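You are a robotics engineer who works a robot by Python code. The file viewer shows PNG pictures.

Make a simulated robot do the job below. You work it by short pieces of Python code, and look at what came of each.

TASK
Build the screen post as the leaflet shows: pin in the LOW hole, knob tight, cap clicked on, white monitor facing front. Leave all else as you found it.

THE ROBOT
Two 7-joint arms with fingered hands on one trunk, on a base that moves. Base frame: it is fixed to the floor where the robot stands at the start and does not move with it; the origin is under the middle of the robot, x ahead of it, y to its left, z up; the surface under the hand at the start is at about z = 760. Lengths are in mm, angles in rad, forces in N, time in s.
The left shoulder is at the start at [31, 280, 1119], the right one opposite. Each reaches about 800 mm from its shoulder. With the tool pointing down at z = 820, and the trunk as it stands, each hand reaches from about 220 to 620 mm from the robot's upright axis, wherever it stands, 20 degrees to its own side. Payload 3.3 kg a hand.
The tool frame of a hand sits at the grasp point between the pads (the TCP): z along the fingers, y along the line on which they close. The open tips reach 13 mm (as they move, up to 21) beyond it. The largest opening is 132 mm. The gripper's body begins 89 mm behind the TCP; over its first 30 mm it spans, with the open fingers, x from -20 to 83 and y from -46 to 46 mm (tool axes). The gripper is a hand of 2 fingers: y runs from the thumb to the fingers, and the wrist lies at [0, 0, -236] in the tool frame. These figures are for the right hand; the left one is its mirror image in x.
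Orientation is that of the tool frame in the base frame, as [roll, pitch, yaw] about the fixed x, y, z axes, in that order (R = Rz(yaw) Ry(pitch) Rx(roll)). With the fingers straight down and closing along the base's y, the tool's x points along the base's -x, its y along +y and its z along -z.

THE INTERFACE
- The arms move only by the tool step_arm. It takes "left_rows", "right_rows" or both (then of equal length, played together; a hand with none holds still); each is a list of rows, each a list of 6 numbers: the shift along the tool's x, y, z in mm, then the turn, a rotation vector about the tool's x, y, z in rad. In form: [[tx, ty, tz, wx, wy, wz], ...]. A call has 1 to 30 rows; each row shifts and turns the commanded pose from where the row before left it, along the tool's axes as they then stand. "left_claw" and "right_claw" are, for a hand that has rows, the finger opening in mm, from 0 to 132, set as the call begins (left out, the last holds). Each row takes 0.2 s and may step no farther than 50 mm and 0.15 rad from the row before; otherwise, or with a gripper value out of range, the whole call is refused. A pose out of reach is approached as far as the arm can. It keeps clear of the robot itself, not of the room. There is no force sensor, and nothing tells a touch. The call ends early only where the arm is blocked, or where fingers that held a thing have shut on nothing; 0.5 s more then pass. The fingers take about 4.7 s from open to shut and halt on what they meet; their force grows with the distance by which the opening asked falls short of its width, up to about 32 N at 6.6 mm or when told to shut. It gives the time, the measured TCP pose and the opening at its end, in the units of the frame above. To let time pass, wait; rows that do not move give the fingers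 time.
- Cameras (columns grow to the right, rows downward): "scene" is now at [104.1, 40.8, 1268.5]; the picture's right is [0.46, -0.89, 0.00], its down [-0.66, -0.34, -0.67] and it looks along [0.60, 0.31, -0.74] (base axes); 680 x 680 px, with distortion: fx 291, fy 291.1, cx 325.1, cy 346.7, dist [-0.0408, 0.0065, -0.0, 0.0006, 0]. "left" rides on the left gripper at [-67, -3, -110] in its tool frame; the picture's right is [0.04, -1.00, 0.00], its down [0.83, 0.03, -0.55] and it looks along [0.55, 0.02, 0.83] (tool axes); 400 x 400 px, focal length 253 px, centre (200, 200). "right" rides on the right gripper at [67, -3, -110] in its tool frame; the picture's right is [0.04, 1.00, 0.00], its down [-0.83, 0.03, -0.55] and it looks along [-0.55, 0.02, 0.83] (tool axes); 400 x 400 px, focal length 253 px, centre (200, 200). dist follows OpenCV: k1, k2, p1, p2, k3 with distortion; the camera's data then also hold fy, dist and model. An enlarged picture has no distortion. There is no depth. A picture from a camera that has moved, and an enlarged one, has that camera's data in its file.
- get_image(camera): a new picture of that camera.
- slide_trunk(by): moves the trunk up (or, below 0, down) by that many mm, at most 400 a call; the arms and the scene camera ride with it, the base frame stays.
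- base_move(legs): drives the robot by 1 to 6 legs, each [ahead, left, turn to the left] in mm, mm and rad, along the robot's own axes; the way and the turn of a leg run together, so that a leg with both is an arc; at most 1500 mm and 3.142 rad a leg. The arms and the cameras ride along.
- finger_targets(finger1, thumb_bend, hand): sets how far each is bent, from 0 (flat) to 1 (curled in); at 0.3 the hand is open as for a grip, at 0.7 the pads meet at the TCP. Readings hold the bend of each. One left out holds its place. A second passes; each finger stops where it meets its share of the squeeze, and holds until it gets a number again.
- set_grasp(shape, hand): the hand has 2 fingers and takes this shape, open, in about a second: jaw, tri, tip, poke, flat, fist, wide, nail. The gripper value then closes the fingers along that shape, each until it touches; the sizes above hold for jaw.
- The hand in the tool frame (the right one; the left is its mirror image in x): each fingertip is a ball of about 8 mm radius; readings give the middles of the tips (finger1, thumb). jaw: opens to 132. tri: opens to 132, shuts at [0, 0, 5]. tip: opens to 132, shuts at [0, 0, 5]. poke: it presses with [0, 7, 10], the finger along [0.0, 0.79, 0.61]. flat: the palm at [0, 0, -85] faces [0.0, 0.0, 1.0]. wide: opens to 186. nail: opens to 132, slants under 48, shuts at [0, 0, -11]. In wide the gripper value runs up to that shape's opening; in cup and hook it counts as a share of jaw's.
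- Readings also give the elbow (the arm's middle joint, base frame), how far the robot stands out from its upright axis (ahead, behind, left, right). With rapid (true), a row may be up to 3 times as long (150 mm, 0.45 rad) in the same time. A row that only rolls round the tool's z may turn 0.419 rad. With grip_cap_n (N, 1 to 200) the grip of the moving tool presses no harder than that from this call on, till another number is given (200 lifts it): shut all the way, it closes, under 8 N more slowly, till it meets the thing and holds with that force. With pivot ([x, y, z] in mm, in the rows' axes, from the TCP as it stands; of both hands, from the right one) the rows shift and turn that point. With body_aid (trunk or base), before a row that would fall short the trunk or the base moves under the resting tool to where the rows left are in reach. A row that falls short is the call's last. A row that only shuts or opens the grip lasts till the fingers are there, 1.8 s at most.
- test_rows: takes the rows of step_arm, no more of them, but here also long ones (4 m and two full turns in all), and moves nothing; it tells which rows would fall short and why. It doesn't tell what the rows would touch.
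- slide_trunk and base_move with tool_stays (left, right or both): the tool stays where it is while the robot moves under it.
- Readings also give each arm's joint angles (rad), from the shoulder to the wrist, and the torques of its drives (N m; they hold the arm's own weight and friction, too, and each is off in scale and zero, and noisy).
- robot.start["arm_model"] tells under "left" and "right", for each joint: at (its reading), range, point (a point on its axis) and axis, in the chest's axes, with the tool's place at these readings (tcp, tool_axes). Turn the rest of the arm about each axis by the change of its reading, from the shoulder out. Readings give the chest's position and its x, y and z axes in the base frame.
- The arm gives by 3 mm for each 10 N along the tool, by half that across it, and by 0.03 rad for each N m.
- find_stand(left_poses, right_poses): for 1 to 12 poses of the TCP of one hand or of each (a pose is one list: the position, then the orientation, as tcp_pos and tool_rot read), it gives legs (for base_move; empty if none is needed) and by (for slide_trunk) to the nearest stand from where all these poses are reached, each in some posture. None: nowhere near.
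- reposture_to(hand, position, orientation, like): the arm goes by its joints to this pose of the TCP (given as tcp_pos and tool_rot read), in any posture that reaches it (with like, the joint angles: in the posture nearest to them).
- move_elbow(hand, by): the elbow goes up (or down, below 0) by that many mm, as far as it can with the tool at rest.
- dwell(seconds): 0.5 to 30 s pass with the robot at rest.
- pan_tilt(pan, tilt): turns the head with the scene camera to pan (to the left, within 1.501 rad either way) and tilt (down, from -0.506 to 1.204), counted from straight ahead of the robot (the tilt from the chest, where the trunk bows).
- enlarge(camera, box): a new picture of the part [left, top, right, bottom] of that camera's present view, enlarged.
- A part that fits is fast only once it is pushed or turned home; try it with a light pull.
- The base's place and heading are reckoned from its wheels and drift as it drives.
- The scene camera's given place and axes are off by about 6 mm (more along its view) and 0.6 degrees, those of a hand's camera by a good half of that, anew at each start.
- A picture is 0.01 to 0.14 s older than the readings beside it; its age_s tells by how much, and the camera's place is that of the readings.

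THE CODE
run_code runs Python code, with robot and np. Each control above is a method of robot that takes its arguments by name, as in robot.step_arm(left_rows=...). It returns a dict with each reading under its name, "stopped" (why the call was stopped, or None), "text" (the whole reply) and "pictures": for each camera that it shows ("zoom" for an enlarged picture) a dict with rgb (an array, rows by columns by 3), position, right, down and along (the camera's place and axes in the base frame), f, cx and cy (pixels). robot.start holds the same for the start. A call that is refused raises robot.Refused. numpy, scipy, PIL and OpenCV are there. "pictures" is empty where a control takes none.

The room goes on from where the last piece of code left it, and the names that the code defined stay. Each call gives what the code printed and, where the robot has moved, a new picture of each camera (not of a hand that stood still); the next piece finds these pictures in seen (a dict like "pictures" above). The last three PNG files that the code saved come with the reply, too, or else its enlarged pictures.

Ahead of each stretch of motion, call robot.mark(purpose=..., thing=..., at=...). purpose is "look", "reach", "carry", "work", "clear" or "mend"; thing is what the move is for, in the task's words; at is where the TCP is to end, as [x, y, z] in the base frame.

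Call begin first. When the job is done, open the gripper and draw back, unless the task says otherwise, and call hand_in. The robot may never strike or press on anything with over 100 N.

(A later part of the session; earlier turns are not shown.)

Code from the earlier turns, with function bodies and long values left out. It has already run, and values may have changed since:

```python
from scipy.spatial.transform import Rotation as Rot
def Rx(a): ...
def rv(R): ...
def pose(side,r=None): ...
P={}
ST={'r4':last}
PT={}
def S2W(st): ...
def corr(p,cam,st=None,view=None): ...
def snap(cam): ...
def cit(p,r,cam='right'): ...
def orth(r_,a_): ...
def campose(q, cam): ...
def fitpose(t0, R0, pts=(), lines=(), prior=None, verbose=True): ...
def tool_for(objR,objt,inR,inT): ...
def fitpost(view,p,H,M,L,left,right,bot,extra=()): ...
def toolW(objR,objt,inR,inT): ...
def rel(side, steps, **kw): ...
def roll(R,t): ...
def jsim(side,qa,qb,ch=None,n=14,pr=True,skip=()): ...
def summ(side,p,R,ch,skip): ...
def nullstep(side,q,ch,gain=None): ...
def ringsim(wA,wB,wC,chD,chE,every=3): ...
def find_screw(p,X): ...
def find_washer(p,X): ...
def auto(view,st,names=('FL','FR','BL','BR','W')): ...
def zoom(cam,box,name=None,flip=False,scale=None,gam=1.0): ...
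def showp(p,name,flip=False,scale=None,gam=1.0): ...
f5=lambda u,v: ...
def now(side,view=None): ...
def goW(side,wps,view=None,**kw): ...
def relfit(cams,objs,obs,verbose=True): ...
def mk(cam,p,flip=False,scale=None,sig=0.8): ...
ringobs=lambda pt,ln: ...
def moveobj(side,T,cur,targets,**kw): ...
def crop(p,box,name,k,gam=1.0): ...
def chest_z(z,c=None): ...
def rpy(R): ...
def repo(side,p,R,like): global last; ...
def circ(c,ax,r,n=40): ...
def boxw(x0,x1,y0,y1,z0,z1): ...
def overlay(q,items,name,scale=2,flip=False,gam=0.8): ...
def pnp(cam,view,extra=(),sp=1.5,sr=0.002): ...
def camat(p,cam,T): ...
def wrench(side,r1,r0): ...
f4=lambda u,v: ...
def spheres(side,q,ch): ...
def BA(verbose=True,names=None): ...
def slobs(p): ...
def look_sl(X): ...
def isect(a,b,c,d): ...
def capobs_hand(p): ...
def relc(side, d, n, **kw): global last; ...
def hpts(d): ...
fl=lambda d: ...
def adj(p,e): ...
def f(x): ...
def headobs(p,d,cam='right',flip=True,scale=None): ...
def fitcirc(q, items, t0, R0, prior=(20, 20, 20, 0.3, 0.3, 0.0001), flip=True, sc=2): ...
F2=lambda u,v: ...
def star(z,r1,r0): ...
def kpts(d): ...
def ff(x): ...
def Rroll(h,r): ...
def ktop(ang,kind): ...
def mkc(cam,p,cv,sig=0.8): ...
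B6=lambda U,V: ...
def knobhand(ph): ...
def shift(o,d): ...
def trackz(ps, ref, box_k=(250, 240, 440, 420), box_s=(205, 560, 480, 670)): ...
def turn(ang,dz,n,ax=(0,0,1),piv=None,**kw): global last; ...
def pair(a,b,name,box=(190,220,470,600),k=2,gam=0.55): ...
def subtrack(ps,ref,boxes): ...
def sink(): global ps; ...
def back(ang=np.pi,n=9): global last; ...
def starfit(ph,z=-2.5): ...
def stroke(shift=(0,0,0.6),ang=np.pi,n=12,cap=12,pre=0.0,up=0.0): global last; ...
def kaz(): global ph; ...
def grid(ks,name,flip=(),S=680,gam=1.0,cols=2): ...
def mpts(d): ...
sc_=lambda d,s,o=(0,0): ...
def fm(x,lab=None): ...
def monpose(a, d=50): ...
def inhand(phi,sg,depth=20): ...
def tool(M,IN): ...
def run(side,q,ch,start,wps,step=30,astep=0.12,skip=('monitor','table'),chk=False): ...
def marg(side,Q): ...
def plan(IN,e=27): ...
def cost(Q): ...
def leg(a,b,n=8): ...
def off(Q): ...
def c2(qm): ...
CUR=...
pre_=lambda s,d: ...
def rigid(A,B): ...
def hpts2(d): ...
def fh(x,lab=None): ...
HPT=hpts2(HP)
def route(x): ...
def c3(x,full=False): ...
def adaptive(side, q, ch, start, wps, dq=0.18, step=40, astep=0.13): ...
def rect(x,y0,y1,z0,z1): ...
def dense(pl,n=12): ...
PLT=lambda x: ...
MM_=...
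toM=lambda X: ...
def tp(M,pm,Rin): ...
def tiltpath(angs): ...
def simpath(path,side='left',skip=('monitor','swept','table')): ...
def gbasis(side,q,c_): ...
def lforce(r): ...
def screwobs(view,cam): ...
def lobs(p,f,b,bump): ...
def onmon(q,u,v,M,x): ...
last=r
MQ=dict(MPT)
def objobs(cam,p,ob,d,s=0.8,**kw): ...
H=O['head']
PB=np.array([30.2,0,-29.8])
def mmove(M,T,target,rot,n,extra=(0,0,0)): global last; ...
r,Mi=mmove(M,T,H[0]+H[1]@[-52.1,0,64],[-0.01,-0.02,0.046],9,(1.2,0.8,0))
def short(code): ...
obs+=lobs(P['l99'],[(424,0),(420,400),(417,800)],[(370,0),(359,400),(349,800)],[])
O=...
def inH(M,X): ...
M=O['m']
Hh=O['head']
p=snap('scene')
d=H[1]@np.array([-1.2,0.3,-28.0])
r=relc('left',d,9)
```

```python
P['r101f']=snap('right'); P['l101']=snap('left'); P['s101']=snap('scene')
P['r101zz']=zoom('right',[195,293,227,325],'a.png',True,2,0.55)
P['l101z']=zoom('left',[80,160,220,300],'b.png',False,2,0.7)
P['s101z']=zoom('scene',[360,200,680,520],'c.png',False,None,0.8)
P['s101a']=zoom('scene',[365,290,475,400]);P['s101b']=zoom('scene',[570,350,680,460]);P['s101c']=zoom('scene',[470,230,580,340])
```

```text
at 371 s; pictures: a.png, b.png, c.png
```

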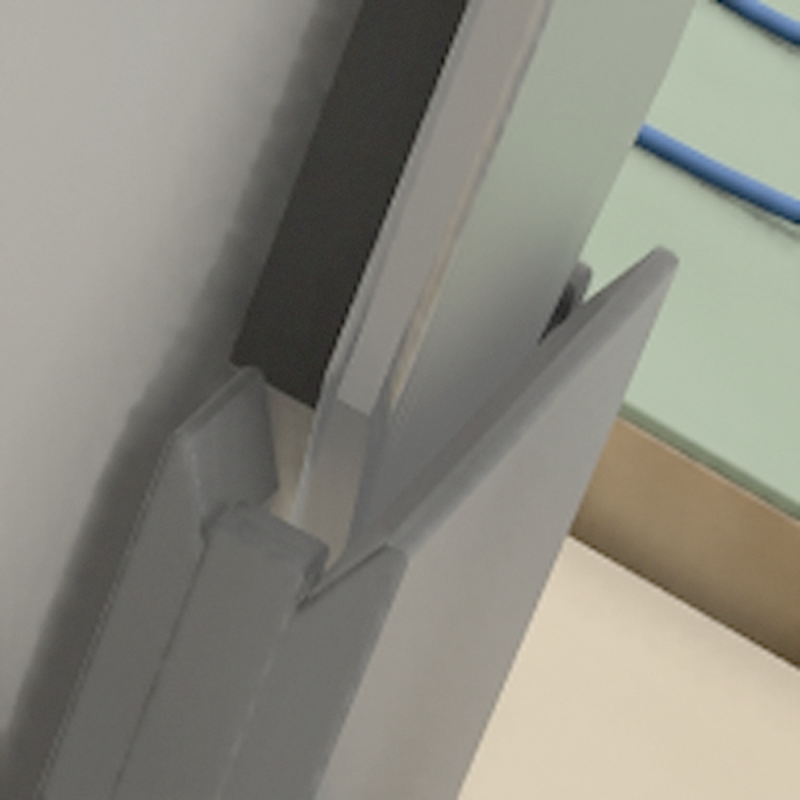

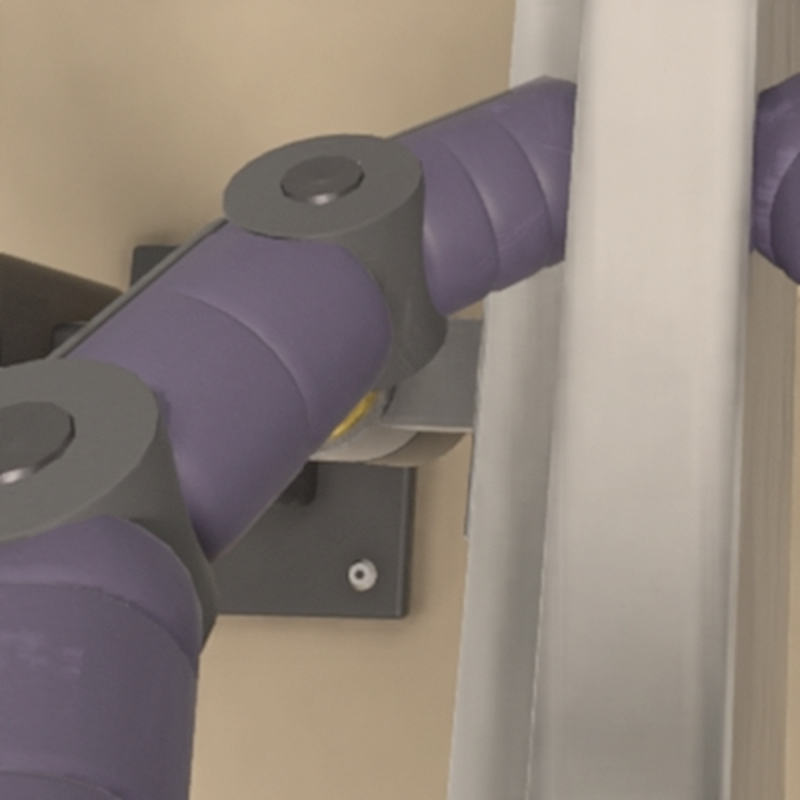

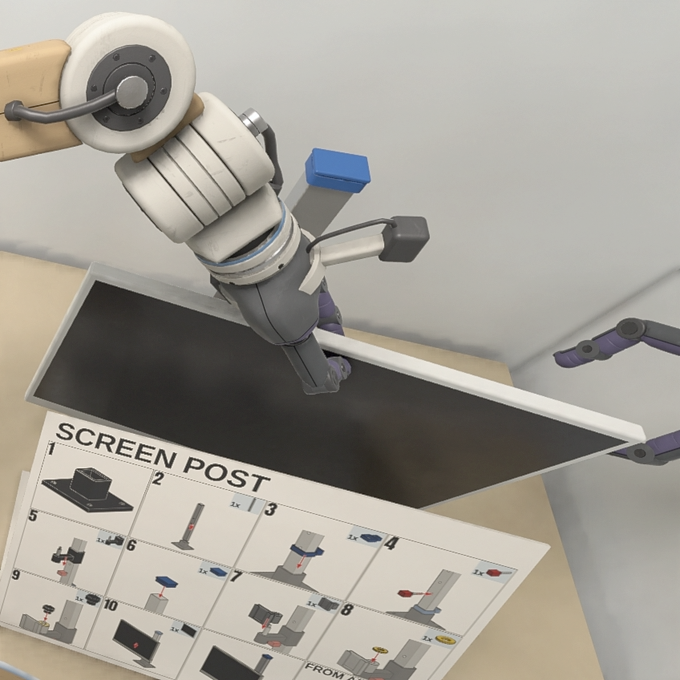

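```python
showp(P['s101a'],'a.png',False,None,0.8); showp(P['s101b'],'b.png',False,None,0.8); showp(P['r101f'],'c.png',True,2,0.8)
for k in MQ: print(k,np.round(MQ[k],1))
for k in HPT: print(k,np.round(HPT[k],1))
```

```text
T+ [  0.  208.4 129. ]
B+ [   0.   208.4 -129. ]
Tf+ [-11.6 208.4 129. ]
Bf+ [ -11.6  208.4 -129. ]
pt+ [32.2 29.8 25. ]
pc+ [ 32.3  29.5 -10.1]
pb+ [ 32.2  16.7 -29.8]
v0+ [ 22.9 108.1  45.2]
v1+ [ 22.9 108.1  62.5]
T- [   0.  -208.4  129. ]
B- [   0.  -208.4 -129. ]
Tf- [ -11.6 -208.4  129. ]
Bf- [ -11.6 -208.4 -129. ]
pt- [ 32.2 -29.8  25. ]
pc- [ 32.2 -29.8 -10. ]
pb- [ 32.2 -16.7 -29.8]
v0- [  22.9 -108.1   45.2]
v1- [  22.9 -108.1   62.5]
pbi- [ 28.2 -16.7 -29.8]
pti- [ 28.2 -29.8  25. ]
pci- [ 28.2 -29.8 -10. ]
hole [ 0.   0.  35.7]
bt+ [-45.5  35.9  59.9]
ft+ [-58.2  35.9  59.7]
lt+ [-58.2  20.1  59.7]
bb+ [-45.   35.9   0. ]
fb+ [-58.2  35.9   0. ]
1W+ [-49.4  35.9  56.6]
1i+ [-49.4  30.6  56.6]
2W+ [-54.8  35.9  56.6]
2i+ [-54.8  30.6  56.6]
fl+ [-58.2  20.1   5.2]
fl2+ [-54.8  20.1   5.2]
nt+ [-45.   10.5  31. ]
nb+ [-45.   10.5   4.6]
ht+ [-14.6  10.5  31. ]
hb+ [-14.6  10.5   4.6]
bt- [-45.5 -35.9  59.9]
ft- [-58.2 -35.9  59.7]
lt- [-58.2 -20.1  59.7]
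bb- [-45.  -35.9   0. ]
fb- [-58.2 -35.9   0. ]
1W- [-49.4 -35.9  56.6]
1i- [-49.4 -30.6  56.6]
2W- [-54.8 -35.9  56.6]
2i- [-54.8 -30.6  56.6]
fl- [-58.2 -20.1   5.2]
fl2- [-54.8 -20.1   5.2]
nt- [-45.  -10.5  31. ]
nb- [-45.  -10.5   4.6]
ht- [-14.6 -10.5  31. ]
hb- [-14.6 -10.5   4.6]
at 371 s; pictures: a.png, b.png, c.png
```

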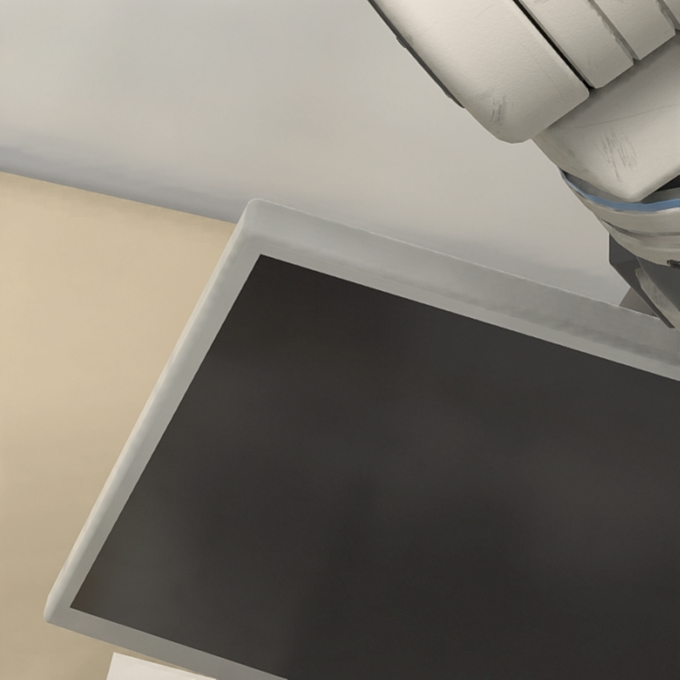

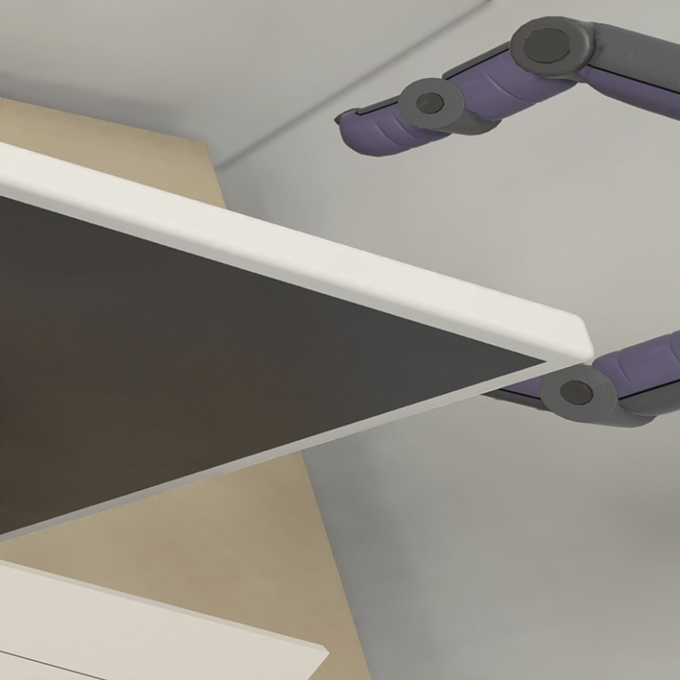

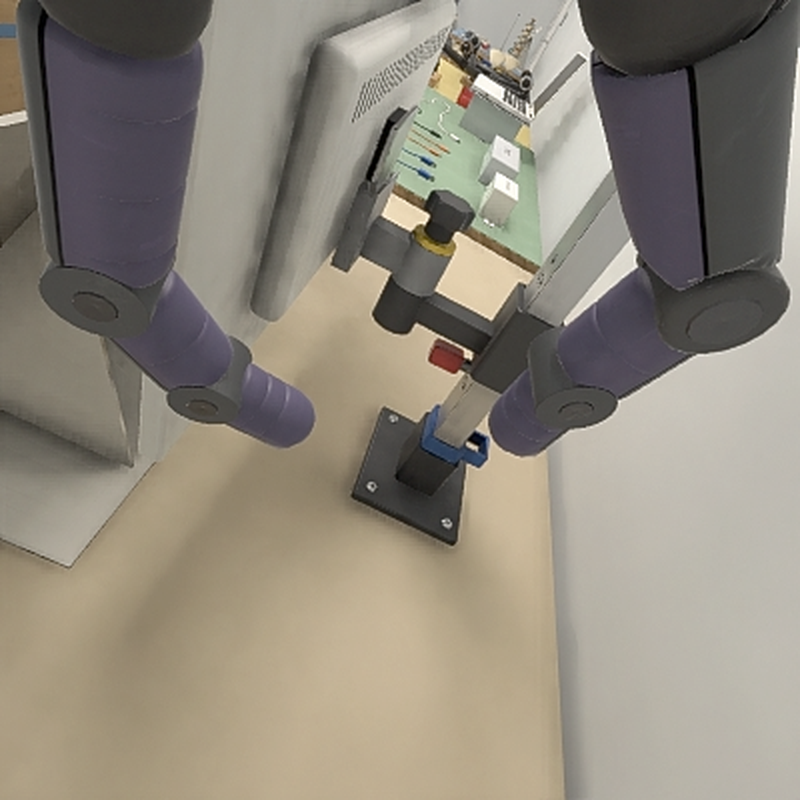

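```python
obs=[]
obs+=objobs('right',P['r101'],'m',{'pt-':(427,253),'pt+':(507,168),'v0-':(260,232),'v1-':(308,80)},1.2,flip=True)
obs+=objobs('right',P['r101z'],'m',{'pt-':(513,130),'pti-':(484,116),'pc-':(374,492),'pci-':(346,479)},1.8,flip=True)
obs+=objobs('right',P['r101z'],'head',{'bt-':(386,560),'bt+':(535,403),'ft-':(261,500),'lt-':(304,463)},1.8,flip=True)
obs+=objobs('right',P['r101'],'head',{'bb-':(245,774),'fb-':(183,745)},1.2,flip=True)
obs+=objobs('right',P['r101f'],'m',{'B-':(160,463),'Bf-':(137,450)},1.5,flip=True)
obs+=objobs('scene',P['s101a'],'m',{'T+':(252,197),'Tf+':(244,231),'Bf+':(43,622)},3)
obs+=objobs('scene',P['s101b'],'m',{'T-':(580,315),'Tf-':(598,359)},3)
O,T=relfit({'right':(2,0.008),'scene':(2,0.005)},{'m':(M[0]+[0,0,-22],M[1],[8,8,8,.1,.05,.05]),'head':(H[0],H[1],[.5,.5,.5,.01,.01,.01])},obs)
M1=O['m']; Hh=O['head']
def inH(M,X,Hh): return (Hh[1].T@(M[0]+M[1]@np.array(X,float)-Hh[0])).round(1)
print('tip',inH(M1,PB,Hh),'rel rot',rv(Hh[1].T@M1[1]).round(3))
for k in ['pb-','pb+','pc-','pc+','pt-','pt+']: print(k,inH(M1,MQ[k],Hh))
print('tcp in M',(M1[1].T@(now('left')[0]-M1[0])).round(1))
# neck corners (on bump plane x=22.9), using plate-only relative camera
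def onplane(p,uv,M,x=22.9,C=np.zeros(6)):
    q=corr(p,'right',CUR); W=p['rgb'].shape[0]; u,v=W-uv[0]/2,W-uv[1]/2
    Rr=Rot.from_rotvec(C[3:]).as_matrix()
    d=Rr@(np.array(q['along'])+(u-q['cx'])/q['f']*np.array(q['right'])+(v-q['cy'])/q['f']*np.array(q['down'])); o=np.array(q['position'])+C[:3]
    o=M[1].T@(o-M[0]); d=M[1].T@d
    return o,d
for uv in [(299,458),(452,50)]:
    o,d=onplane(P['r101z'],uv,M1)
    print([ (o+d*(y-o[1])/d[1]).round(1) for y in(-20,-17,-14)])
print([np.round(np.array(m),1).tolist() for m in MM_])
```

```text
big res [(5, ('right', 'm', 'p', [2.4, 0.8])), (7, ('right', 'm', 'p', [0.8, 2.4]))] rms 0.96
 cam right [ 1.842  0.079  0.862 -0.001  0.006  0.004]
 cam scene [ 1.02  -2.029 -0.612 -0.    -0.003 -0.005]
 obj m [ 548.1    -0.32 1020.6 ] rot [ 0.093 -0.037 -0.002] sd [0.709 1.669 0.826 0.004 0.005 0.004]
 obj head [632.63  -2.6  947.55] rot [-0.022 -0.043  0.003] sd [0.498 0.494 0.487 0.007 0.007 0.007]
tip [-51.3   4.1  46.8] rel rot [ 0.114  0.006 -0.008]
pb- [-49.4 -12.5  44.9]
pb+ [-49.2  20.7  48.7]
pc- [-49.4 -27.8  63.1]
pc+ [-48.9  31.1  69.7]
pt- [-49.2 -31.8  97.9]
pt+ [-48.8  27.4 104.7]
tcp in M [ -3.5   6.8 112.4]
[array([ 22.4, -20. , -16.1]), array([ 21.9, -17. , -17.5]), array([ 21.4, -14. , -18.9])]
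[array([ 22.7, -20. ,  24.8]), array([ 22.2, -17. ,  23.8]), array([ 21.7, -14. ,  22.8])]
[[[0.0, -209.0, -129.5], [0.0, -174.2, -129.5], [0.0, -139.3, -129.5], [0.0, -104.5, -129.5], [0.0, -69.7, -129.5], [0.0, -34.8, -129.5], [0.0, 0.0, -129.5], [0.0, 34.8, -129.5], [0.0, 69.7, -129.5], [0.0, 104.5, -129.5], [0.0, 139.3, -129.5], [0.0, 174.2, -129.5], [0.0, 209.0, -129.5], [0.0, 209.0, -107.9], [0.0, 209.0, -86.3], [0.0, 209.0, -64.8], [0.0, 209.0, -43.2], [0.0, 209.0, -21.6], [0.0, 209.0, 0.0], [0.0, 209.0, 21.6], [0.0, 209.0, 43.2], [0.0, 209.0, 64.8], [0.0, 209.0, 86.3], [0.0, 209.0, 107.9], [0.0, 209.0, 129.5], [0.0, 174.2, 129.5], [0.0, 139.3, 129.5], [0.0, 104.5, 129.5], [0.0, 69.7, 129.5], [0.0, 34.8, 129.5], [0.0, 0.0, 129.5], [0.0, -34.8, 129.5], [0.0, -69.7, 129.5], [0.0, -104.5, 129.5], [0.0, -139.3, 129.5], [0.0, -174.2, 129.5], [0.0, -209.0, 129.5], [0.0, -209.0, 107.9], [0.0, -209.0, 86.3], [0.0, -209.0, 64.8], [0.0, -209.0, 43.2], [0.0, -209.0, 21.6], [0.0, -209.0, 0.0], [0.0, -209.0, -21.6], [0.0, -209.0, -43.2], [0.0, -209.0, -64.8], [0.0, -209.0, -86.3], [0.0, -209.0, -107.9], [0.0, -209.0, -129.5]], [[-12.0, -209.0, -129.5], [-12.0, -174.2, -129.5], [-12.0, -139.3, -129.5], [-12.0, -104.5, -129.5], [-12.0, -69.7, -129.5], [-12.0, -34.8, -129.5], [-12.0, 0.0, -129.5], [-12.0, 34.8, -129.5], [-12.0, 69.7, -129.5], [-12.0, 104.5, -129.5], [-12.0, 139.3, -129.5], [-12.0, 174.2, -129.5], [-12.0, 209.0, -129.5], [-12.0, 209.0, -107.9], [-12.0, 209.0, -86.3], [-12.0, 209.0, -64.8], [-12.0, 209.0, -43.2], [-12.0, 209.0, -21.6], [-12.0, 209.0, 0.0], [-12.0, 209.0, 21.6], [-12.0, 209.0, 43.2], [-12.0, 209.0, 64.8], [-12.0, 209.0, 86.3], [-12.0, 209.0, 107.9], [-12.0, 209.0, 129.5], [-12.0, 174.2, 129.5], [-12.0, 139.3, 129.5], [-12.0, 104.5, 129.5], [-12.0, 69.7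, 129.5], [-12.0, 34.8, 129.5], [-12.0, 0.0, 129.5], [-12.0, -34.8, 129.5], [-12.0, -69.7, 129.5], [-12.0, -104.5, 129.5], [-12.0, -139.3, 129.5], [-12.0, -174.2, 129.5], [-12.0, -209.0, 129.5], [-12.0, -209.0, 107.9], [-12.0, -209.0, 86.3], [-12.0, -209.0, 64.8], [-12.0, -209.0, 43.2], [-12.0, -209.0, 21.6], [-12.0, -209.0, 0.0], [-12.0, -209.0, -21.6], [-12.0, -209.0, -43.2], [-12.0, -209.0, -64.8], [-12.0, -209.0, -86.3], [-12.0, -209.0, -107.9], [-12.0, -209.0, -129.5]], [[32.3, 30.0, 25.0], [32.3, -30.0, 25.0], [32.3, -30.0, -10.0], [32.3, -17.0, -30.0], [32.3, 17.0, -30.0], [32.3, 30.0, -10.0], [32.3, 30.0, 25.0]], [[22.5, -108.1, 45.2], [22.5, -108.1, 62.5]], [[22.5, 108.1, 45.2], [22.5, 108.1, 62.5]]]
at 371 s; pictures: none, as the robot has not moved
```

```python
P['r101v']=zoom('right',[165,330,230,395],'a.png',True,2,0.7)
P['r101B']=zoom('right',[300,150,350,200],'b.png',True,2,0.7)
P['r101s']=zoom('right',[155,120,235,200],'c.png',True,2,0.7)
print(ST['l100'].get('pictures',{}).keys()); print({k:np.round(v,1) for k,v in PT.items()})
```

```text
dict_keys([])
{'BL': array([768.5,  50.6, 773.4]), 'BR': array([770.6, -49.5, 773.4]), 'FL': array([688.4,  48.9, 773.4]), 'FR': array([690.6, -51.2, 773.4]), 'H': array([842.8,  36.8, 788.5]), 'L': array([838.5, 146.8, 788.5]), 'M': array([840.6,  91.8, 788.5]), 'W': array([714.2, 157.4, 764.8]), 'iBL': array([743. ,  20.3, 818.2]), 'kBL': array([744.9,  22.2, 820.4]), 'kBR': array([746. , -22. , 820.4]), 'kFL': array([712.9,  21.4, 820.5]), 'kFR': array([714. , -22.8, 820.4]), 't4a': array([ 708.6,    9.9, 1193.5]), 't4b': array([ 797.6,   16.5, 1190. ]), 't6a': array([798.5,  31.2, 819.8]), 't6b': array([887.3,  33.9, 819.9]), 'TR': array([ 482.1, -219.5, 1024.9]), 'hub': array([ 691.4, -277.5,  796.2]), 'piv':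 array([ 569.1, -311.2,  848.1]), 'hH': array([ 715.3,   -0.4, 1015.3]), 'hL': array([715.3,  -0.7, 905.3]), 'hM': array([715.3,  -0.5, 960.3]), 'top': array([ 729.9,    0.2, 1169.8]), 'g1': array([ 480.7, -408.1,  774.9]), 'g2': array([ 484.9, -377.1,  775. ]), 'g3': array([ 527.6, -382.9,  775. ]), 'g4': array([ 523.8, -413.9,  775. ]), 'ptip': array([ 639.2, -423.4,  768. ]), 'v1': array([ 456.4, -304.5,  830.2]), 'v2': array([ 467.1, -263.6,  830.3]), 'v3': array([ 495.6, -270.6,  830.3]), 'v4': array([ 485.7, -311.7,  830.3]), 'top2': array([ 730.4,   -0.3, 1169.4]), 'pv': array([632.5,  -2.3, 997. ]), 'hbt+': array([ 583.8,   33.3, 1007.3]), 'hbt-': array([ 585. ,  -38.1, 1007.7]), 'hfb+': array([574. ,  31.7, 944.8]), 'hfb-': array([576.9, -40.1, 944.2]), 'hft+': array([ 572.1,   33. , 1005.9]), 'hft-': array([ 572.9,  -38.6, 1007.1]), 'hlt+': array([ 572.3,   16.9, 1006. ]), 'hlt-': array([ 573.1,  -23.3, 1005.9]), 'mB-': array([563.2, 267.8, 801.7]), 'mT+': array([296.8, 678.9, 802.7]), 'mpt+': array([404.1, 501.8, 834.8]), 'mpt-': array([405.3, 442.8, 834.8]), 'mv0+': array([382.4, 581.1, 824.7]), 'mv0-': array([387.1, 364.8, 824.2]), 'mv1+': array([365. , 580.8, 824. ]), 'mv1-': array([369.4, 364.3, 823.8])}
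at 371 s; pictures: a.png, b.png, c.png
```

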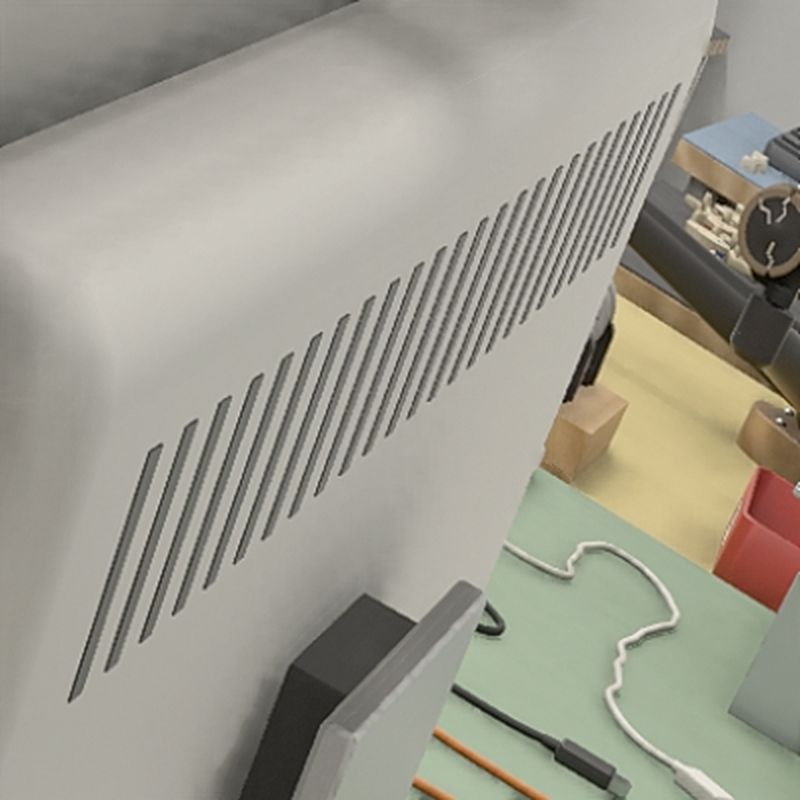

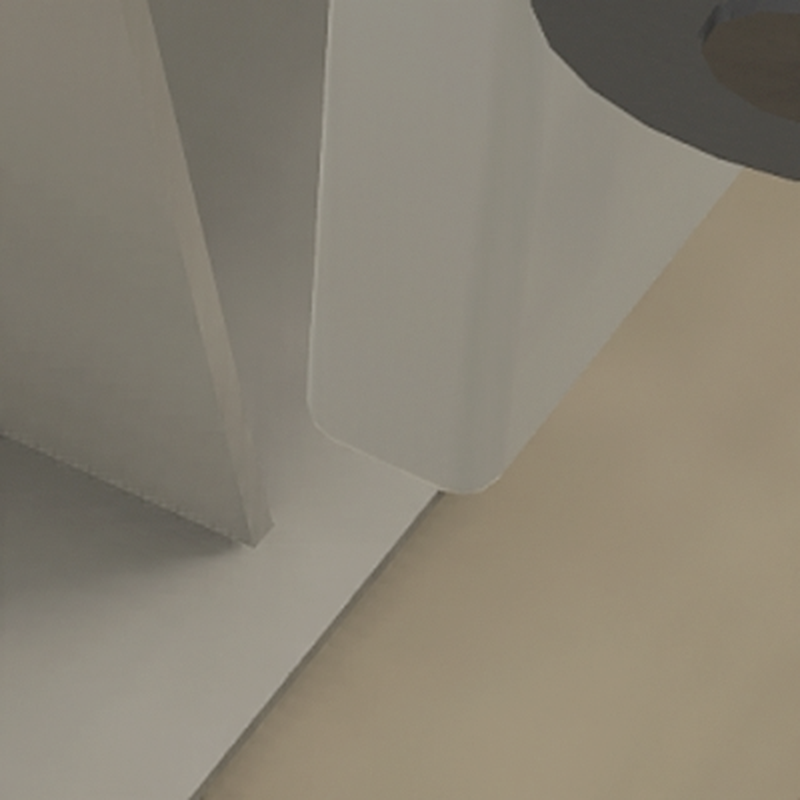

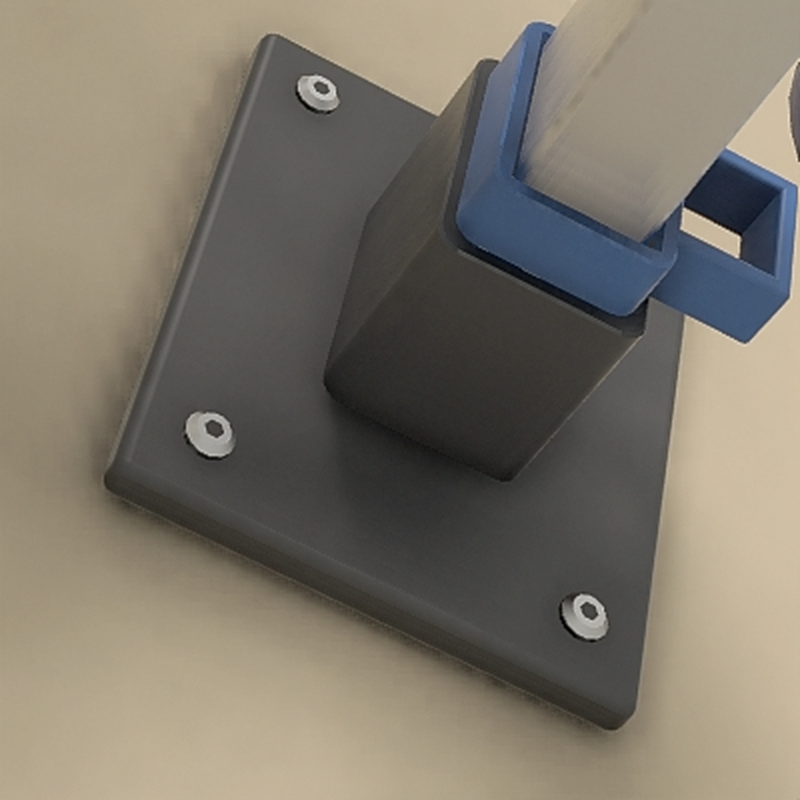

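```python
obs=[]
obs+=objobs('right',P['r101v'],'m',{'pt-':(354,735),'pti-':(327,720),'pt+':(487,592),'v0-':(72,701),'v1-':(155,446),'v1+':(680,84),'v0+':(613,247)},2.5,flip=True)
obs+=objobs('right',P['r101z'],'m',{'pc-':(374,492),'pci-':(346,479)},2.5,flip=True)
obs+=objobs('right',P['r101z'],'head',{'bt-':(386,560),'bt+':(535,403),'ft-':(261,500),'lt-':(304,463)},2,flip=True)
obs+=objobs('right',P['r101'],'head',{'bb-':(245,774),'fb-':(183,745)},1.5,flip=True)
obs+=objobs('right',P['r101B'],'m',{'B-':(487,503),'Bf-':(304,424)},5,flip=True)
pt,ln=mk('right',P['r101s'],flip=True)
for k,uv in {'FL':(320,89),'FR':(215,429),'BR':(589,611)}.items(): obs+=pt('st',PT[k],uv,1.2)
obsS=objobs('scene',P['s101a'],'m',{'T+':(252,197),'Tf+':(244,231),'Bf+':(43,622)},3)+objobs('scene',P['s101b'],'m',{'T-':(580,315),'Tf-':(598,359)},3)
pt,ln=mk('scene',P['s101b']); obsS+=pt('st',PT['TR'],(329,652),4)
pt,ln=mk('scene',P['s101z']); obsS+=pt('st',[730.2,0,1175],(341,166),1.5)
pt,ln=mk('left',P['l101z']); obsL=pt('st',PT['FL'],(360,575),1)+ln('head',HPT['nt+'],HPT['ht+'],(390,426),(470,431))+ln('head',HPT['nt-'],HPT['ht-'],(465,321))
objs={'m':(M1[0],M1[1],[8,8,8,.1,.05,.05]),'head':(H[0],H[1],[.5,.5,.5,.015,.015,.02]),'st':(np.zeros(3),np.eye(3),[.01]*3+[1e-5]*3)}
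for oo,cams in [(obs,{'right':(2,0.008)}),(obs+obsS+obsL,{'right':(2,0.008),'scene':(3,0.006),'left':(2,.006)})]:
    O,T=relfit(cams,objs,oo)
    M1=O['m']; Hh=O['head']
    print('tip',inH(M1,PB,Hh),'rel rot',rv(Hh[1].T@M1[1]).round(3),'neck+',inH(M1,[23,18,-17],Hh))
print('tcp in M',(M1[1].T@(T['left'][0]-M1[0])).round(1), T['left'][0])
# neck from plate-only relative pose
Op,_=relfit({'right':(.001,1e-6)},{'m':(M1[0],M1[1],[8,8,8,.02,.02,.02])},[o for o in obs if o[2]=='m'],False)
Mp=Op['m']
for p_,uv,ys in [(P['r101v'],(293,664),(-20,-18,-16)),(P['r101v'],(365,595),(20,18,16)),(P['r101z'],(299,458),(-20,-18,-16))]:
    o,d=onplane(p_,uv,Mp); print([(o+d*(y-o[1])/d[1]).round(1) for y in ys])
```

```text
big res [(1, ('right', 'm', 'p', [2.7, 0.2])), (8, ('right', 'm', 'p', [0.9, 2.1]))] rms 0.9
 cam right [ 0.338 -0.601 -0.324  0.003  0.004  0.001]
 obj m [ 547.42    0.85 1020.23] rot [ 0.096 -0.039 -0.   ] sd [0.723 1.314 0.874 0.004 0.004 0.004]
 obj head [632.72  -2.6  947.63] rot [-0.021 -0.046 -0.004] sd [0.448 0.485 0.449 0.007 0.008 0.008]
 obj st [ 0. -0. -0.] rot [ 0.  0. -0.] sd [0.01 0.01 0.01 0.   0.   0.  ]
tip [-51.9   5.1  46.7] rel rot [0.117 0.007 0.001] neck+ [-59.   21.5  61.6]
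big res [(1, ('right', 'm', 'p', [2.7, 0.1])), (8, ('right', 'm', 'p', [0.9, 2.2])), (26, ('scene', 'st', 'p', [-0.3, -3.1]))] rms 0.92
 cam right [ 0.557  1.188  0.884 -0.001  0.007 -0.002]
 cam scene [-0.559 -0.546 -0.547  0.003 -0.005 -0.002]
 cam left [-0.725 -1.918 -0.394  0.003  0.004  0.002]
 obj m [ 548.1     2.91 1020.26] rot [ 0.093 -0.035 -0.002] sd [0.594 0.713 0.586 0.003 0.003 0.003]
 obj head [633.15  -2.15 947.58] rot [-0.026 -0.041 -0.006] sd [0.431 0.499 0.423 0.007 0.007 0.007]
 obj st [-0. -0. -0.] rot [ 0. -0. -0.] sd [0.01 0.01 0.01 0.   0.   0.  ]
tip [-52.    6.2  46.4] rel rot [0.119 0.005 0.001] neck+ [-59.2  22.6  61.3]
tcp in M [ -4.7   2.  112.6] [ 539.392   -5.461 1132.371]
[array([ 23. , -20. ,  25.3]), array([ 22.6, -18. ,  24.7]), array([ 22.3, -16. ,  24. ])]
[array([21.3, 20. , 22. ]), array([21.6, 18. , 22.6]), array([21.9, 16. , 23.2])]
[array([ 22.4, -20. , -15.5]), array([ 22.1, -18. , -16.4]), array([ 21.8, -16. , -17.3])]
at 371 s; pictures: none, as the robot has not moved
```

```python
ob0=[]
ob0+=objobs('right',P['r100z'],'m',{'pt-':(555,75),'pti-':(526,60),'pc-':(396,445),'pci-':(367,431)},2.5,flip=True)
ob0+=objobs('right',P['r100'],'m',{'pt+':(510,305),'v0-':(319,297),'v1-':(380,142),'v1+':(608,35),'v0+':(563,132)},1.5,flip=True)
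ob0+=objobs('right',P['r100z'],'head',{'bt-':(378,552),'bt+':(527,380),'ft-':(263,490),'lt-':(305,453)},2,flip=True)
O0,_=relfit({'right':(1.5,0.005)},{'m':objs['m'],'head':objs['head']},ob0)
print('tip',inH(O0['m'],PB,O0['head']),'rel rot',rv(O0['head'][1].T@O0['m'][1]).round(3))
ob9=[]
ob9+=objobs('right',P['r99'],'m',{'pt-':(487,270),'pt+':(542,223),'pti-':(472,260),'v0-':(383,148),'v0+':(601,44)},1.5,flip=True)
ob9+=objobs('right',P['r99z'],'m',{'pc-':(457,357),'pci-':(428,342),'pb-':(400,520),'pbi-':(369,503)},2.5,flip=True)
ob9+=objobs('right',P['r99z'],'head',{'bt-':(388,620),'bt+':(528,440),'ft-':(260,559),'lt-':(303,517)},1.8,flip=True)
O9,_=relfit({'right':(1.5,0.005)},{'m':(M1[0]+[0,0,20],M1[1],objs['m'][2]),'head':objs['head']},ob9)
print('tip',inH(O9['m'],PB,O9['head']),'rel rot',rv(O9['head'][1].T@O9['m'][1]).round(3))
def Rr_(r): return Rot.from_euler('xyz',r['left_tool_rot']).as_matrix()
for k in ['l98','l99','l100','l101']: print(k,ST[k]['left_tcp_pos'],rv(Rr_(ST[k])@Rr_(ST['l100']).T).round(3))
print(pose('left')[0], rv(pose('left')[1]@Rr_(ST['l100']).T))
```

```text
big res [(1, ('right', 'm', 'p', [2.8, 0.3])), (8, ('right', 'm', 'p', [-2.2, 1.7]))] rms 1.09
 cam right [-0.17  -0.051  0.348  0.002  0.001  0.001]
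 obj m [ 549.57   -1.99 1022.82] rot [ 0.023 -0.033  0.025] sd [0.945 2.432 1.02  0.004 0.008 0.005]
 obj head [632.81  -2.66 947.53] rot [-0.007 -0.032  0.014] sd [0.49  0.498 0.492 0.007 0.013 0.008]
tip [-50.5   2.5  48.2] rel rot [ 0.03  -0.001  0.01 ]
big res [] rms 0.71
 cam right [-0.27   0.552  0.172  0.002  0.001  0.001]
 obj m [ 549.11   -8.13 1039.19] rot [ 0.01  -0.012  0.032] sd [0.912 2.322 1.004 0.004 0.008 0.005]
 obj head [632.82  -2.7  947.56] rot [-0.003 -0.035  0.023] sd [0.49  0.498 0.491 0.006 0.013 0.007]
tip [-51.   -3.2  64. ] rel rot [0.013 0.023 0.01 ]
l98 [530.0, 3.3, 1167.5] [ 0.016  0.022 -0.046]
l99 [542.9, 1.1, 1155.8] [-0.001 -0.001 -0.002]
l100 [542.1, 4.4, 1139.6] [0. 0. 0.]
l101 [538.2, -1.8, 1131.9] [-0.029 -0.008 -0.009]
[ 538.2   -1.8 1131.9] [-0.029 -0.008 -0.009]
at 371 s; pictures: none, as the robot has not moved
```

```python
robot.mark(purpose='mend',thing='white monitor',at=[542,-1,1141])
def relw(side,ds,**kw):
    global last
    p0,R0=pose(side); rows=[[*map(float,R0.T@(S2W(CUR)[0].T@np.array(d,float))),0,0,0] for d in ds]
    r=robot.step_arm(**{side+'_rows':rows},**kw); last=r
    print('stop',r['stopped'],r[side+'_tcp_pos'],'w',r[side+'_gripper_width'],r[side+'_fingertips']); return r
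# use the commanded orientation (that of the free-hanging state) for the rows
Rc=Rr_(ST['l100'])
def rell(ds,**kw):
    global last
    rows=[[*map(float,Rc.T@(S2W(CUR)[0].T@np.array(d,float))),0,0,0] for d in ds]
    r=robot.step_arm(left_rows=rows,**kw); last=r
    print('stop',r['stopped'],r['left_tcp_pos'],'w',r['left_gripper_width'],r['left_fingertips'],lforce(r),rv(Rr_(r)@Rc.T).round(3),r['chest position']); return r
r=rell([[0,0,4],[0,0,5],[0,0,5],[0,0,5],[0,0,4],[0,0,3],[0,-1,2],[0,-2,1],[0,-1.5,0.5],[0,-1,0],[0,0,0]]); ST['l102']=r
P['r102']=zoom('right',[150,280,260,390],'a.png',True,2,0.8)
P['r102z']=zoom('right',[180,285,240,345],'b.png',True,2,0.8)
P['r102B']=zoom('right',[300,150,350,200],'c.png',True,2,0.7)
```

```text
stop None [543.3, -0.9, 1139.2] w 10.4 [[0.6, 11.1, 5.6], [0.2, -12.1, 2.8]] (array([ 2.1, -1.5, 19.9]), array([ 0.13, -0.  , -0.08])) [ 0.004 -0.002  0.002] [124.1, 200.7, 1389.9]
at 373 s; pictures: scene, left, a.png, b.png, c.png
```

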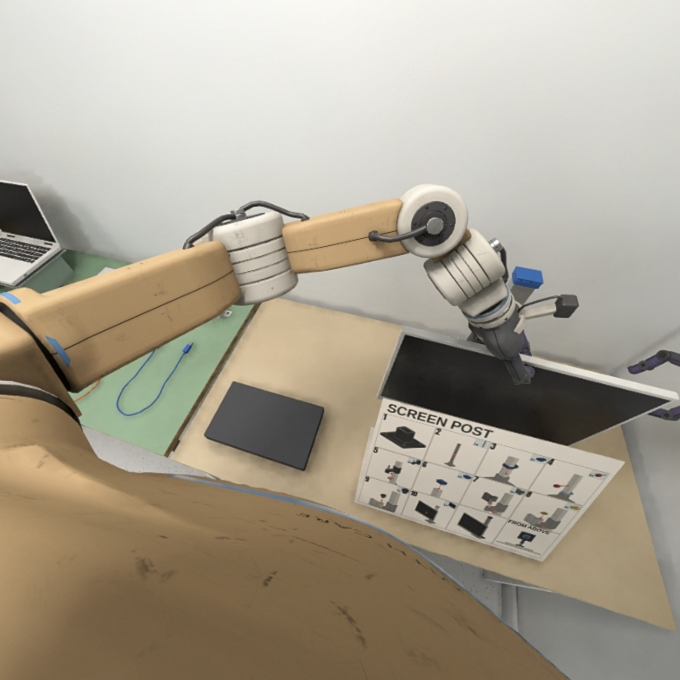

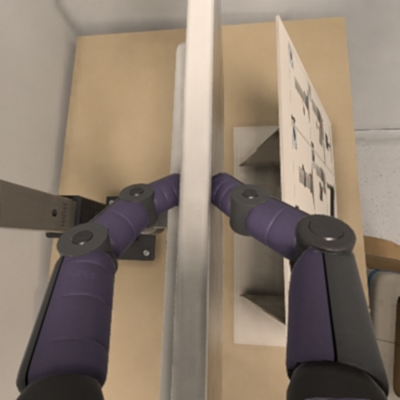

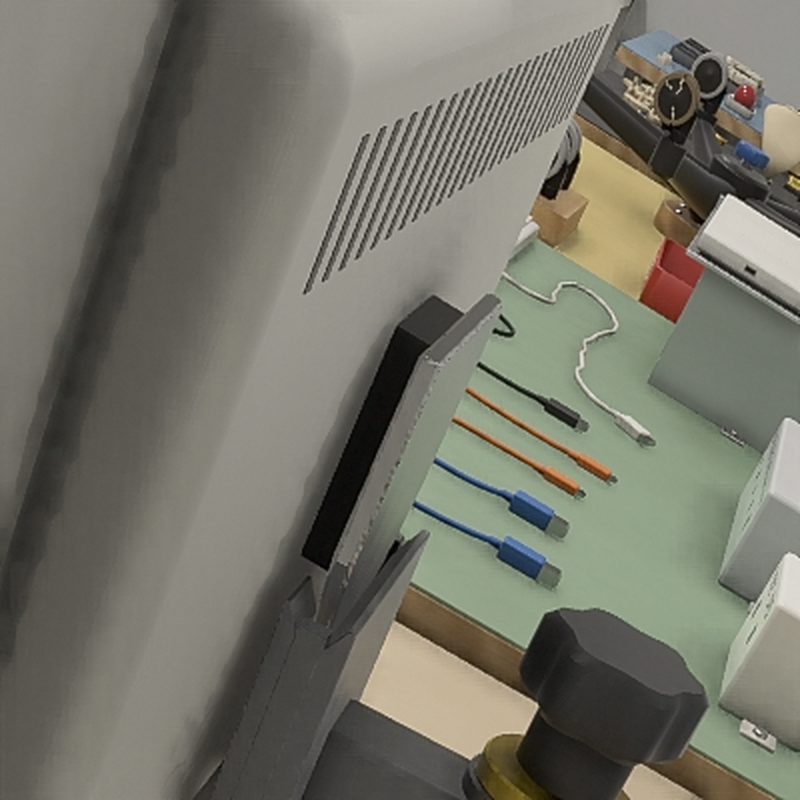

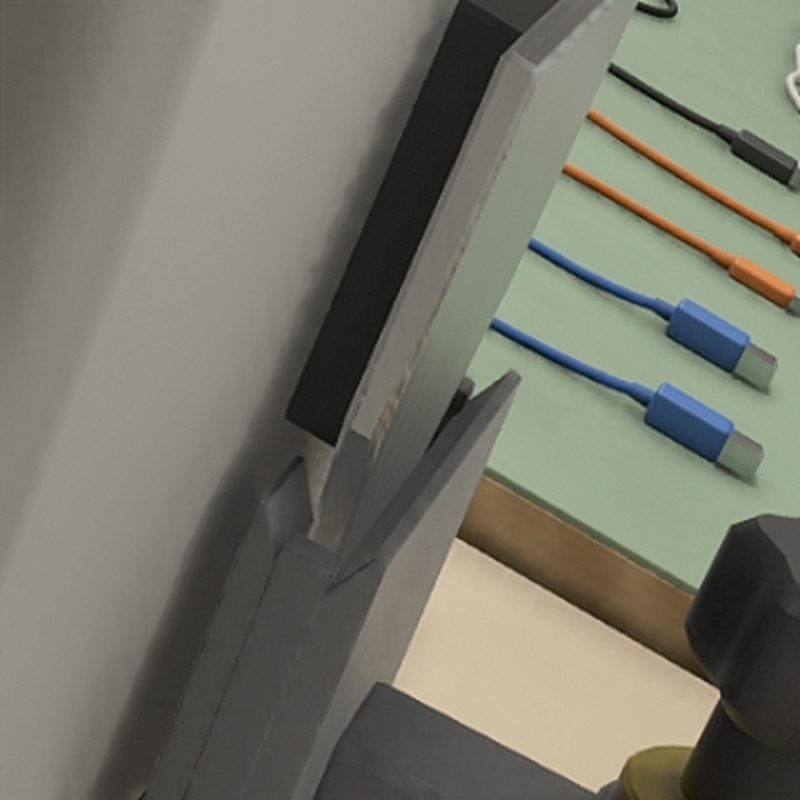

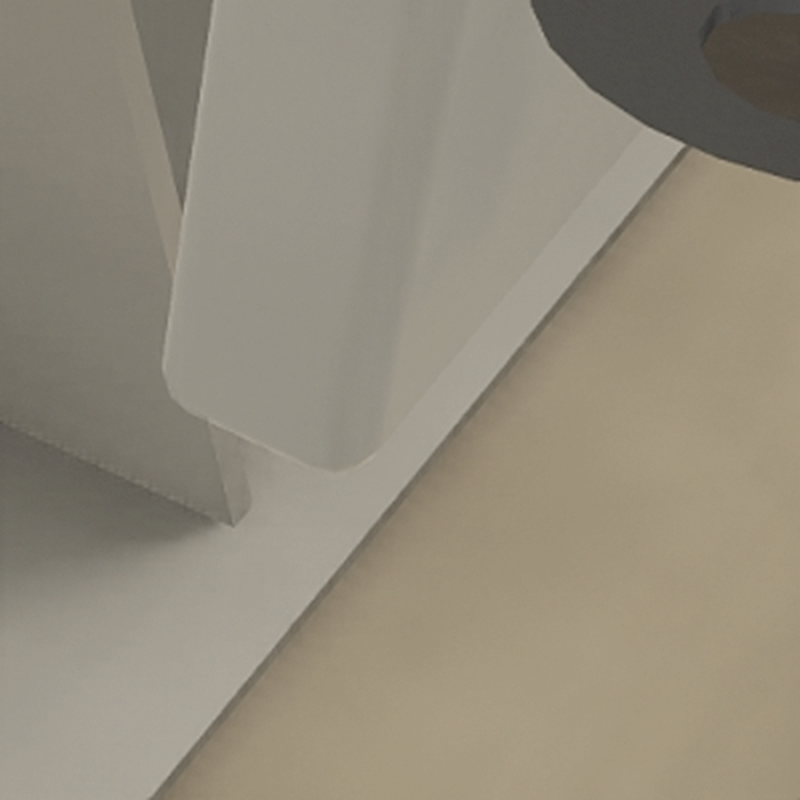

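```python
P['s102a']=zoom('scene',[365,290,475,400],'a.png',gam=0.8);P['s102b']=zoom('scene',[570,350,680,460],'b.png',gam=0.8)
P['r102s']=zoom('right',[155,120,235,200],'c.png',True,2,0.7)
```

```text
at 373 s; pictures: a.png, b.png, c.png
```

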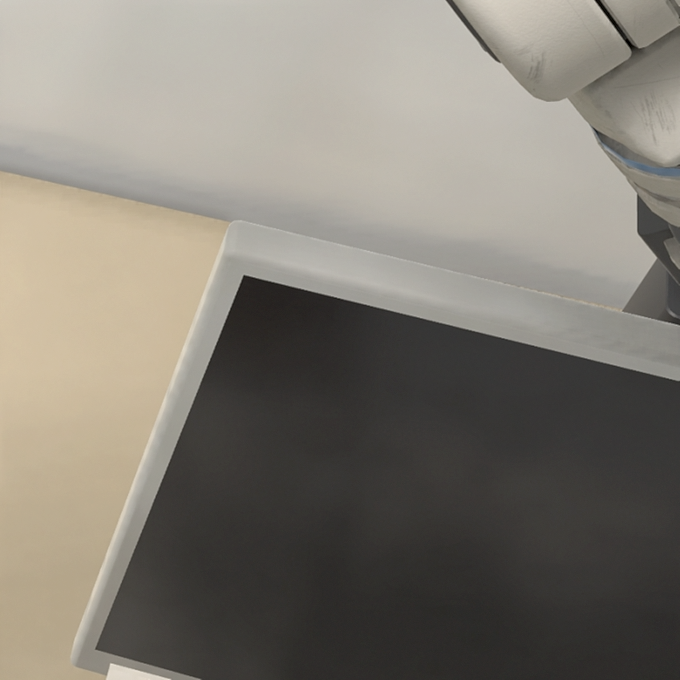

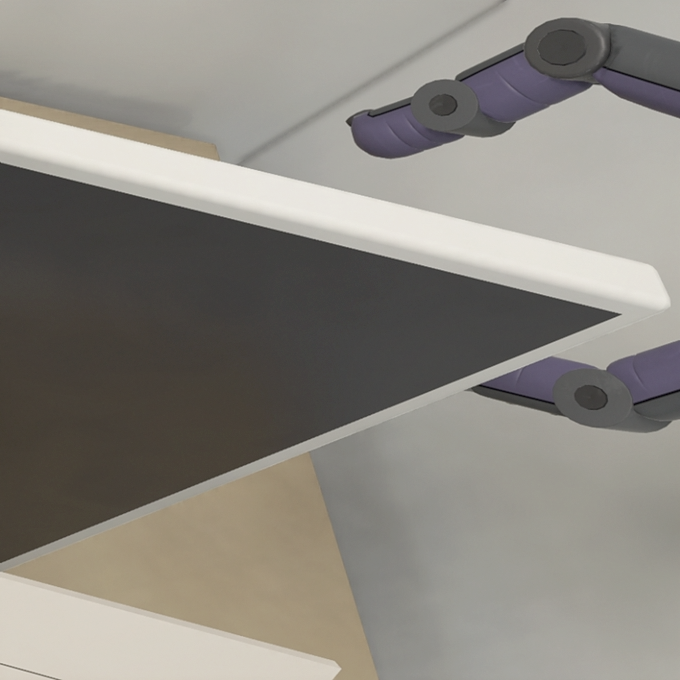

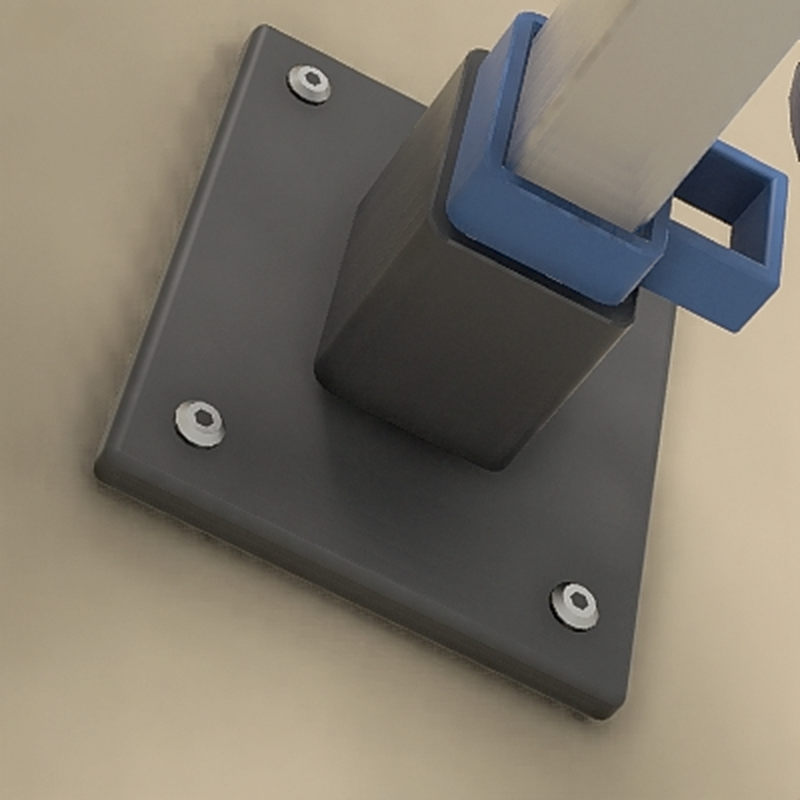

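```python
obs=[]
obs+=objobs('right',P['r102z'],'m',{'pt-':(536,69),'pti-':(506,53),'pc-':(378,442),'pci-':(349,428)},2.5,flip=True)
obs+=objobs('right',P['r102'],'m',{'pt+':(504,300),'v0-':(305,293),'v1-':(367,134),'v1+':(603,28),'v0+':(558,126)},1.5,flip=True)
obs+=objobs('right',P['r102z'],'head',{'bt-':(380,561),'bt+':(521,373),'ft-':(259,500),'lt-':(301,458)},2,flip=True)
obs+=objobs('right',P['r102B'],'m',{'B-':(352,481),'Bf-':(158,397)},5,flip=True)
pt,ln=mk('right',P['r102s'],flip=True)
for k,uv in {'FL':(312,79),'FR':(204,418),'BR':(579,600)}.items(): obs+=pt('st',PT[k],uv,1.2)
obsS=objobs('scene',P['s102a'],'m',{'T+':(233,219),'Tf+':(226,253),'Bf+':(70,665)},3)+objobs('scene',P['s102b'],'m',{'T-':(655,265),'Tf-':(675,308)},3)
pt,ln=mk('scene',P['s102b']); obsS+=pt('st',PT['TR'],(341,668),4)
objs['m']=(O0['m'][0],O0['m'][1],[8,8,8,.1,.05,.05])
for oo,cams in [(obs,{'right':(2,0.008)}),(obs+obsS,{'right':(2,0.008),'scene':(2,0.004)})]:
    O,T=relfit(cams,objs,oo)
    M2=O['m']; Hh=O['head']
    print('tip',inH(M2,PB,Hh),'rel rot',rv(Hh[1].T@M2[1]).round(3),'neck+',inH(M2,[22.2,15,-17.8],Hh),'neck-',inH(M2,[22.2,-15,-17.8],Hh))
print('tcp in M',(M2[1].T@(now('left')[0]-M2[0])).round(1))
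```

```text
big res [(1, ('right', 'm', 'p', [2.6, 0.5])), (8, ('right', 'm', 'p', [-3.6, 1.3]))] rms 1.16
 cam right [-0.887  0.085  0.152  0.001  0.     0.001]
 obj m [ 548.3    -4.79 1024.04] rot [ 0.022 -0.008  0.021] sd [0.821 1.325 0.937 0.004 0.005 0.004]
 obj head [632.89  -2.66 947.58] rot [ 0.002 -0.029  0.031] sd [0.467 0.496 0.459 0.007 0.011 0.007]
 obj st [-0. -0. -0.] rot [ 0. -0.  0.] sd [0.01 0.01 0.01 0.   0.   0.  ]
tip [-52.8   0.9  48.4] rel rot [ 0.02   0.021 -0.01 ] neck+ [-60.4  15.7  60.9] neck- [-60.7 -14.3  60.3]
big res [(1, ('right', 'm', 'p', [2.6, 0.4])), (8, ('right', 'm', 'p', [-3.5, 1.5]))] rms 1.05
 cam right [-0.259  0.949  0.152  0.     0.003 -0.001]
 cam scene [-0.088 -0.076 -1.225 -0.    -0.002 -0.001]
 obj m [ 548.99   -3.62 1024.03] rot [ 0.023 -0.003  0.02 ] sd [0.626 0.775 0.651 0.003 0.003 0.003]
 obj head [633.22  -2.67 947.41] rot [ 0.002 -0.021  0.031] sd [0.479 0.494 0.443 0.007 0.009 0.007]
 obj st [-0. -0.  0.] rot [ 0. -0. -0.] sd [0.01 0.01 0.01 0.   0.   0.  ]
tip [-52.9   2.1  48. ] rel rot [ 0.02   0.018 -0.011] neck+ [-60.5  16.9  60.5] neck- [-60.9 -13.1  59.9]
tcp in M [ -4.4   4.4 114.7]
at 373 s; pictures: none, as the robot has not moved
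```

```python
robot.mark(purpose='carry',thing='white monitor',at=[544,0,1095])
r=rell([[0,-1,-1.5],[0,-0.3,-2.5],[0,0,-3],[0,0,-3],[0,0,-3]]); ST['l103']=r
P['r103z']=zoom('right',[180,285,240,345],'b.png',True,2,0.8)
```

```text
stop None [543.7, -1.2, 1124.9] w 10.4 [[0.6, 11.1, 5.6], [0.2, -12.1, 2.8]] (array([ 2. , -0.9, 20.3]), array([ 0.08, -0.03, -0.05])) [ 0.004 -0.002  0.002] [124.2, 200.7, 1389.9]
at 375 s; pictures: scene, left, b.png
```

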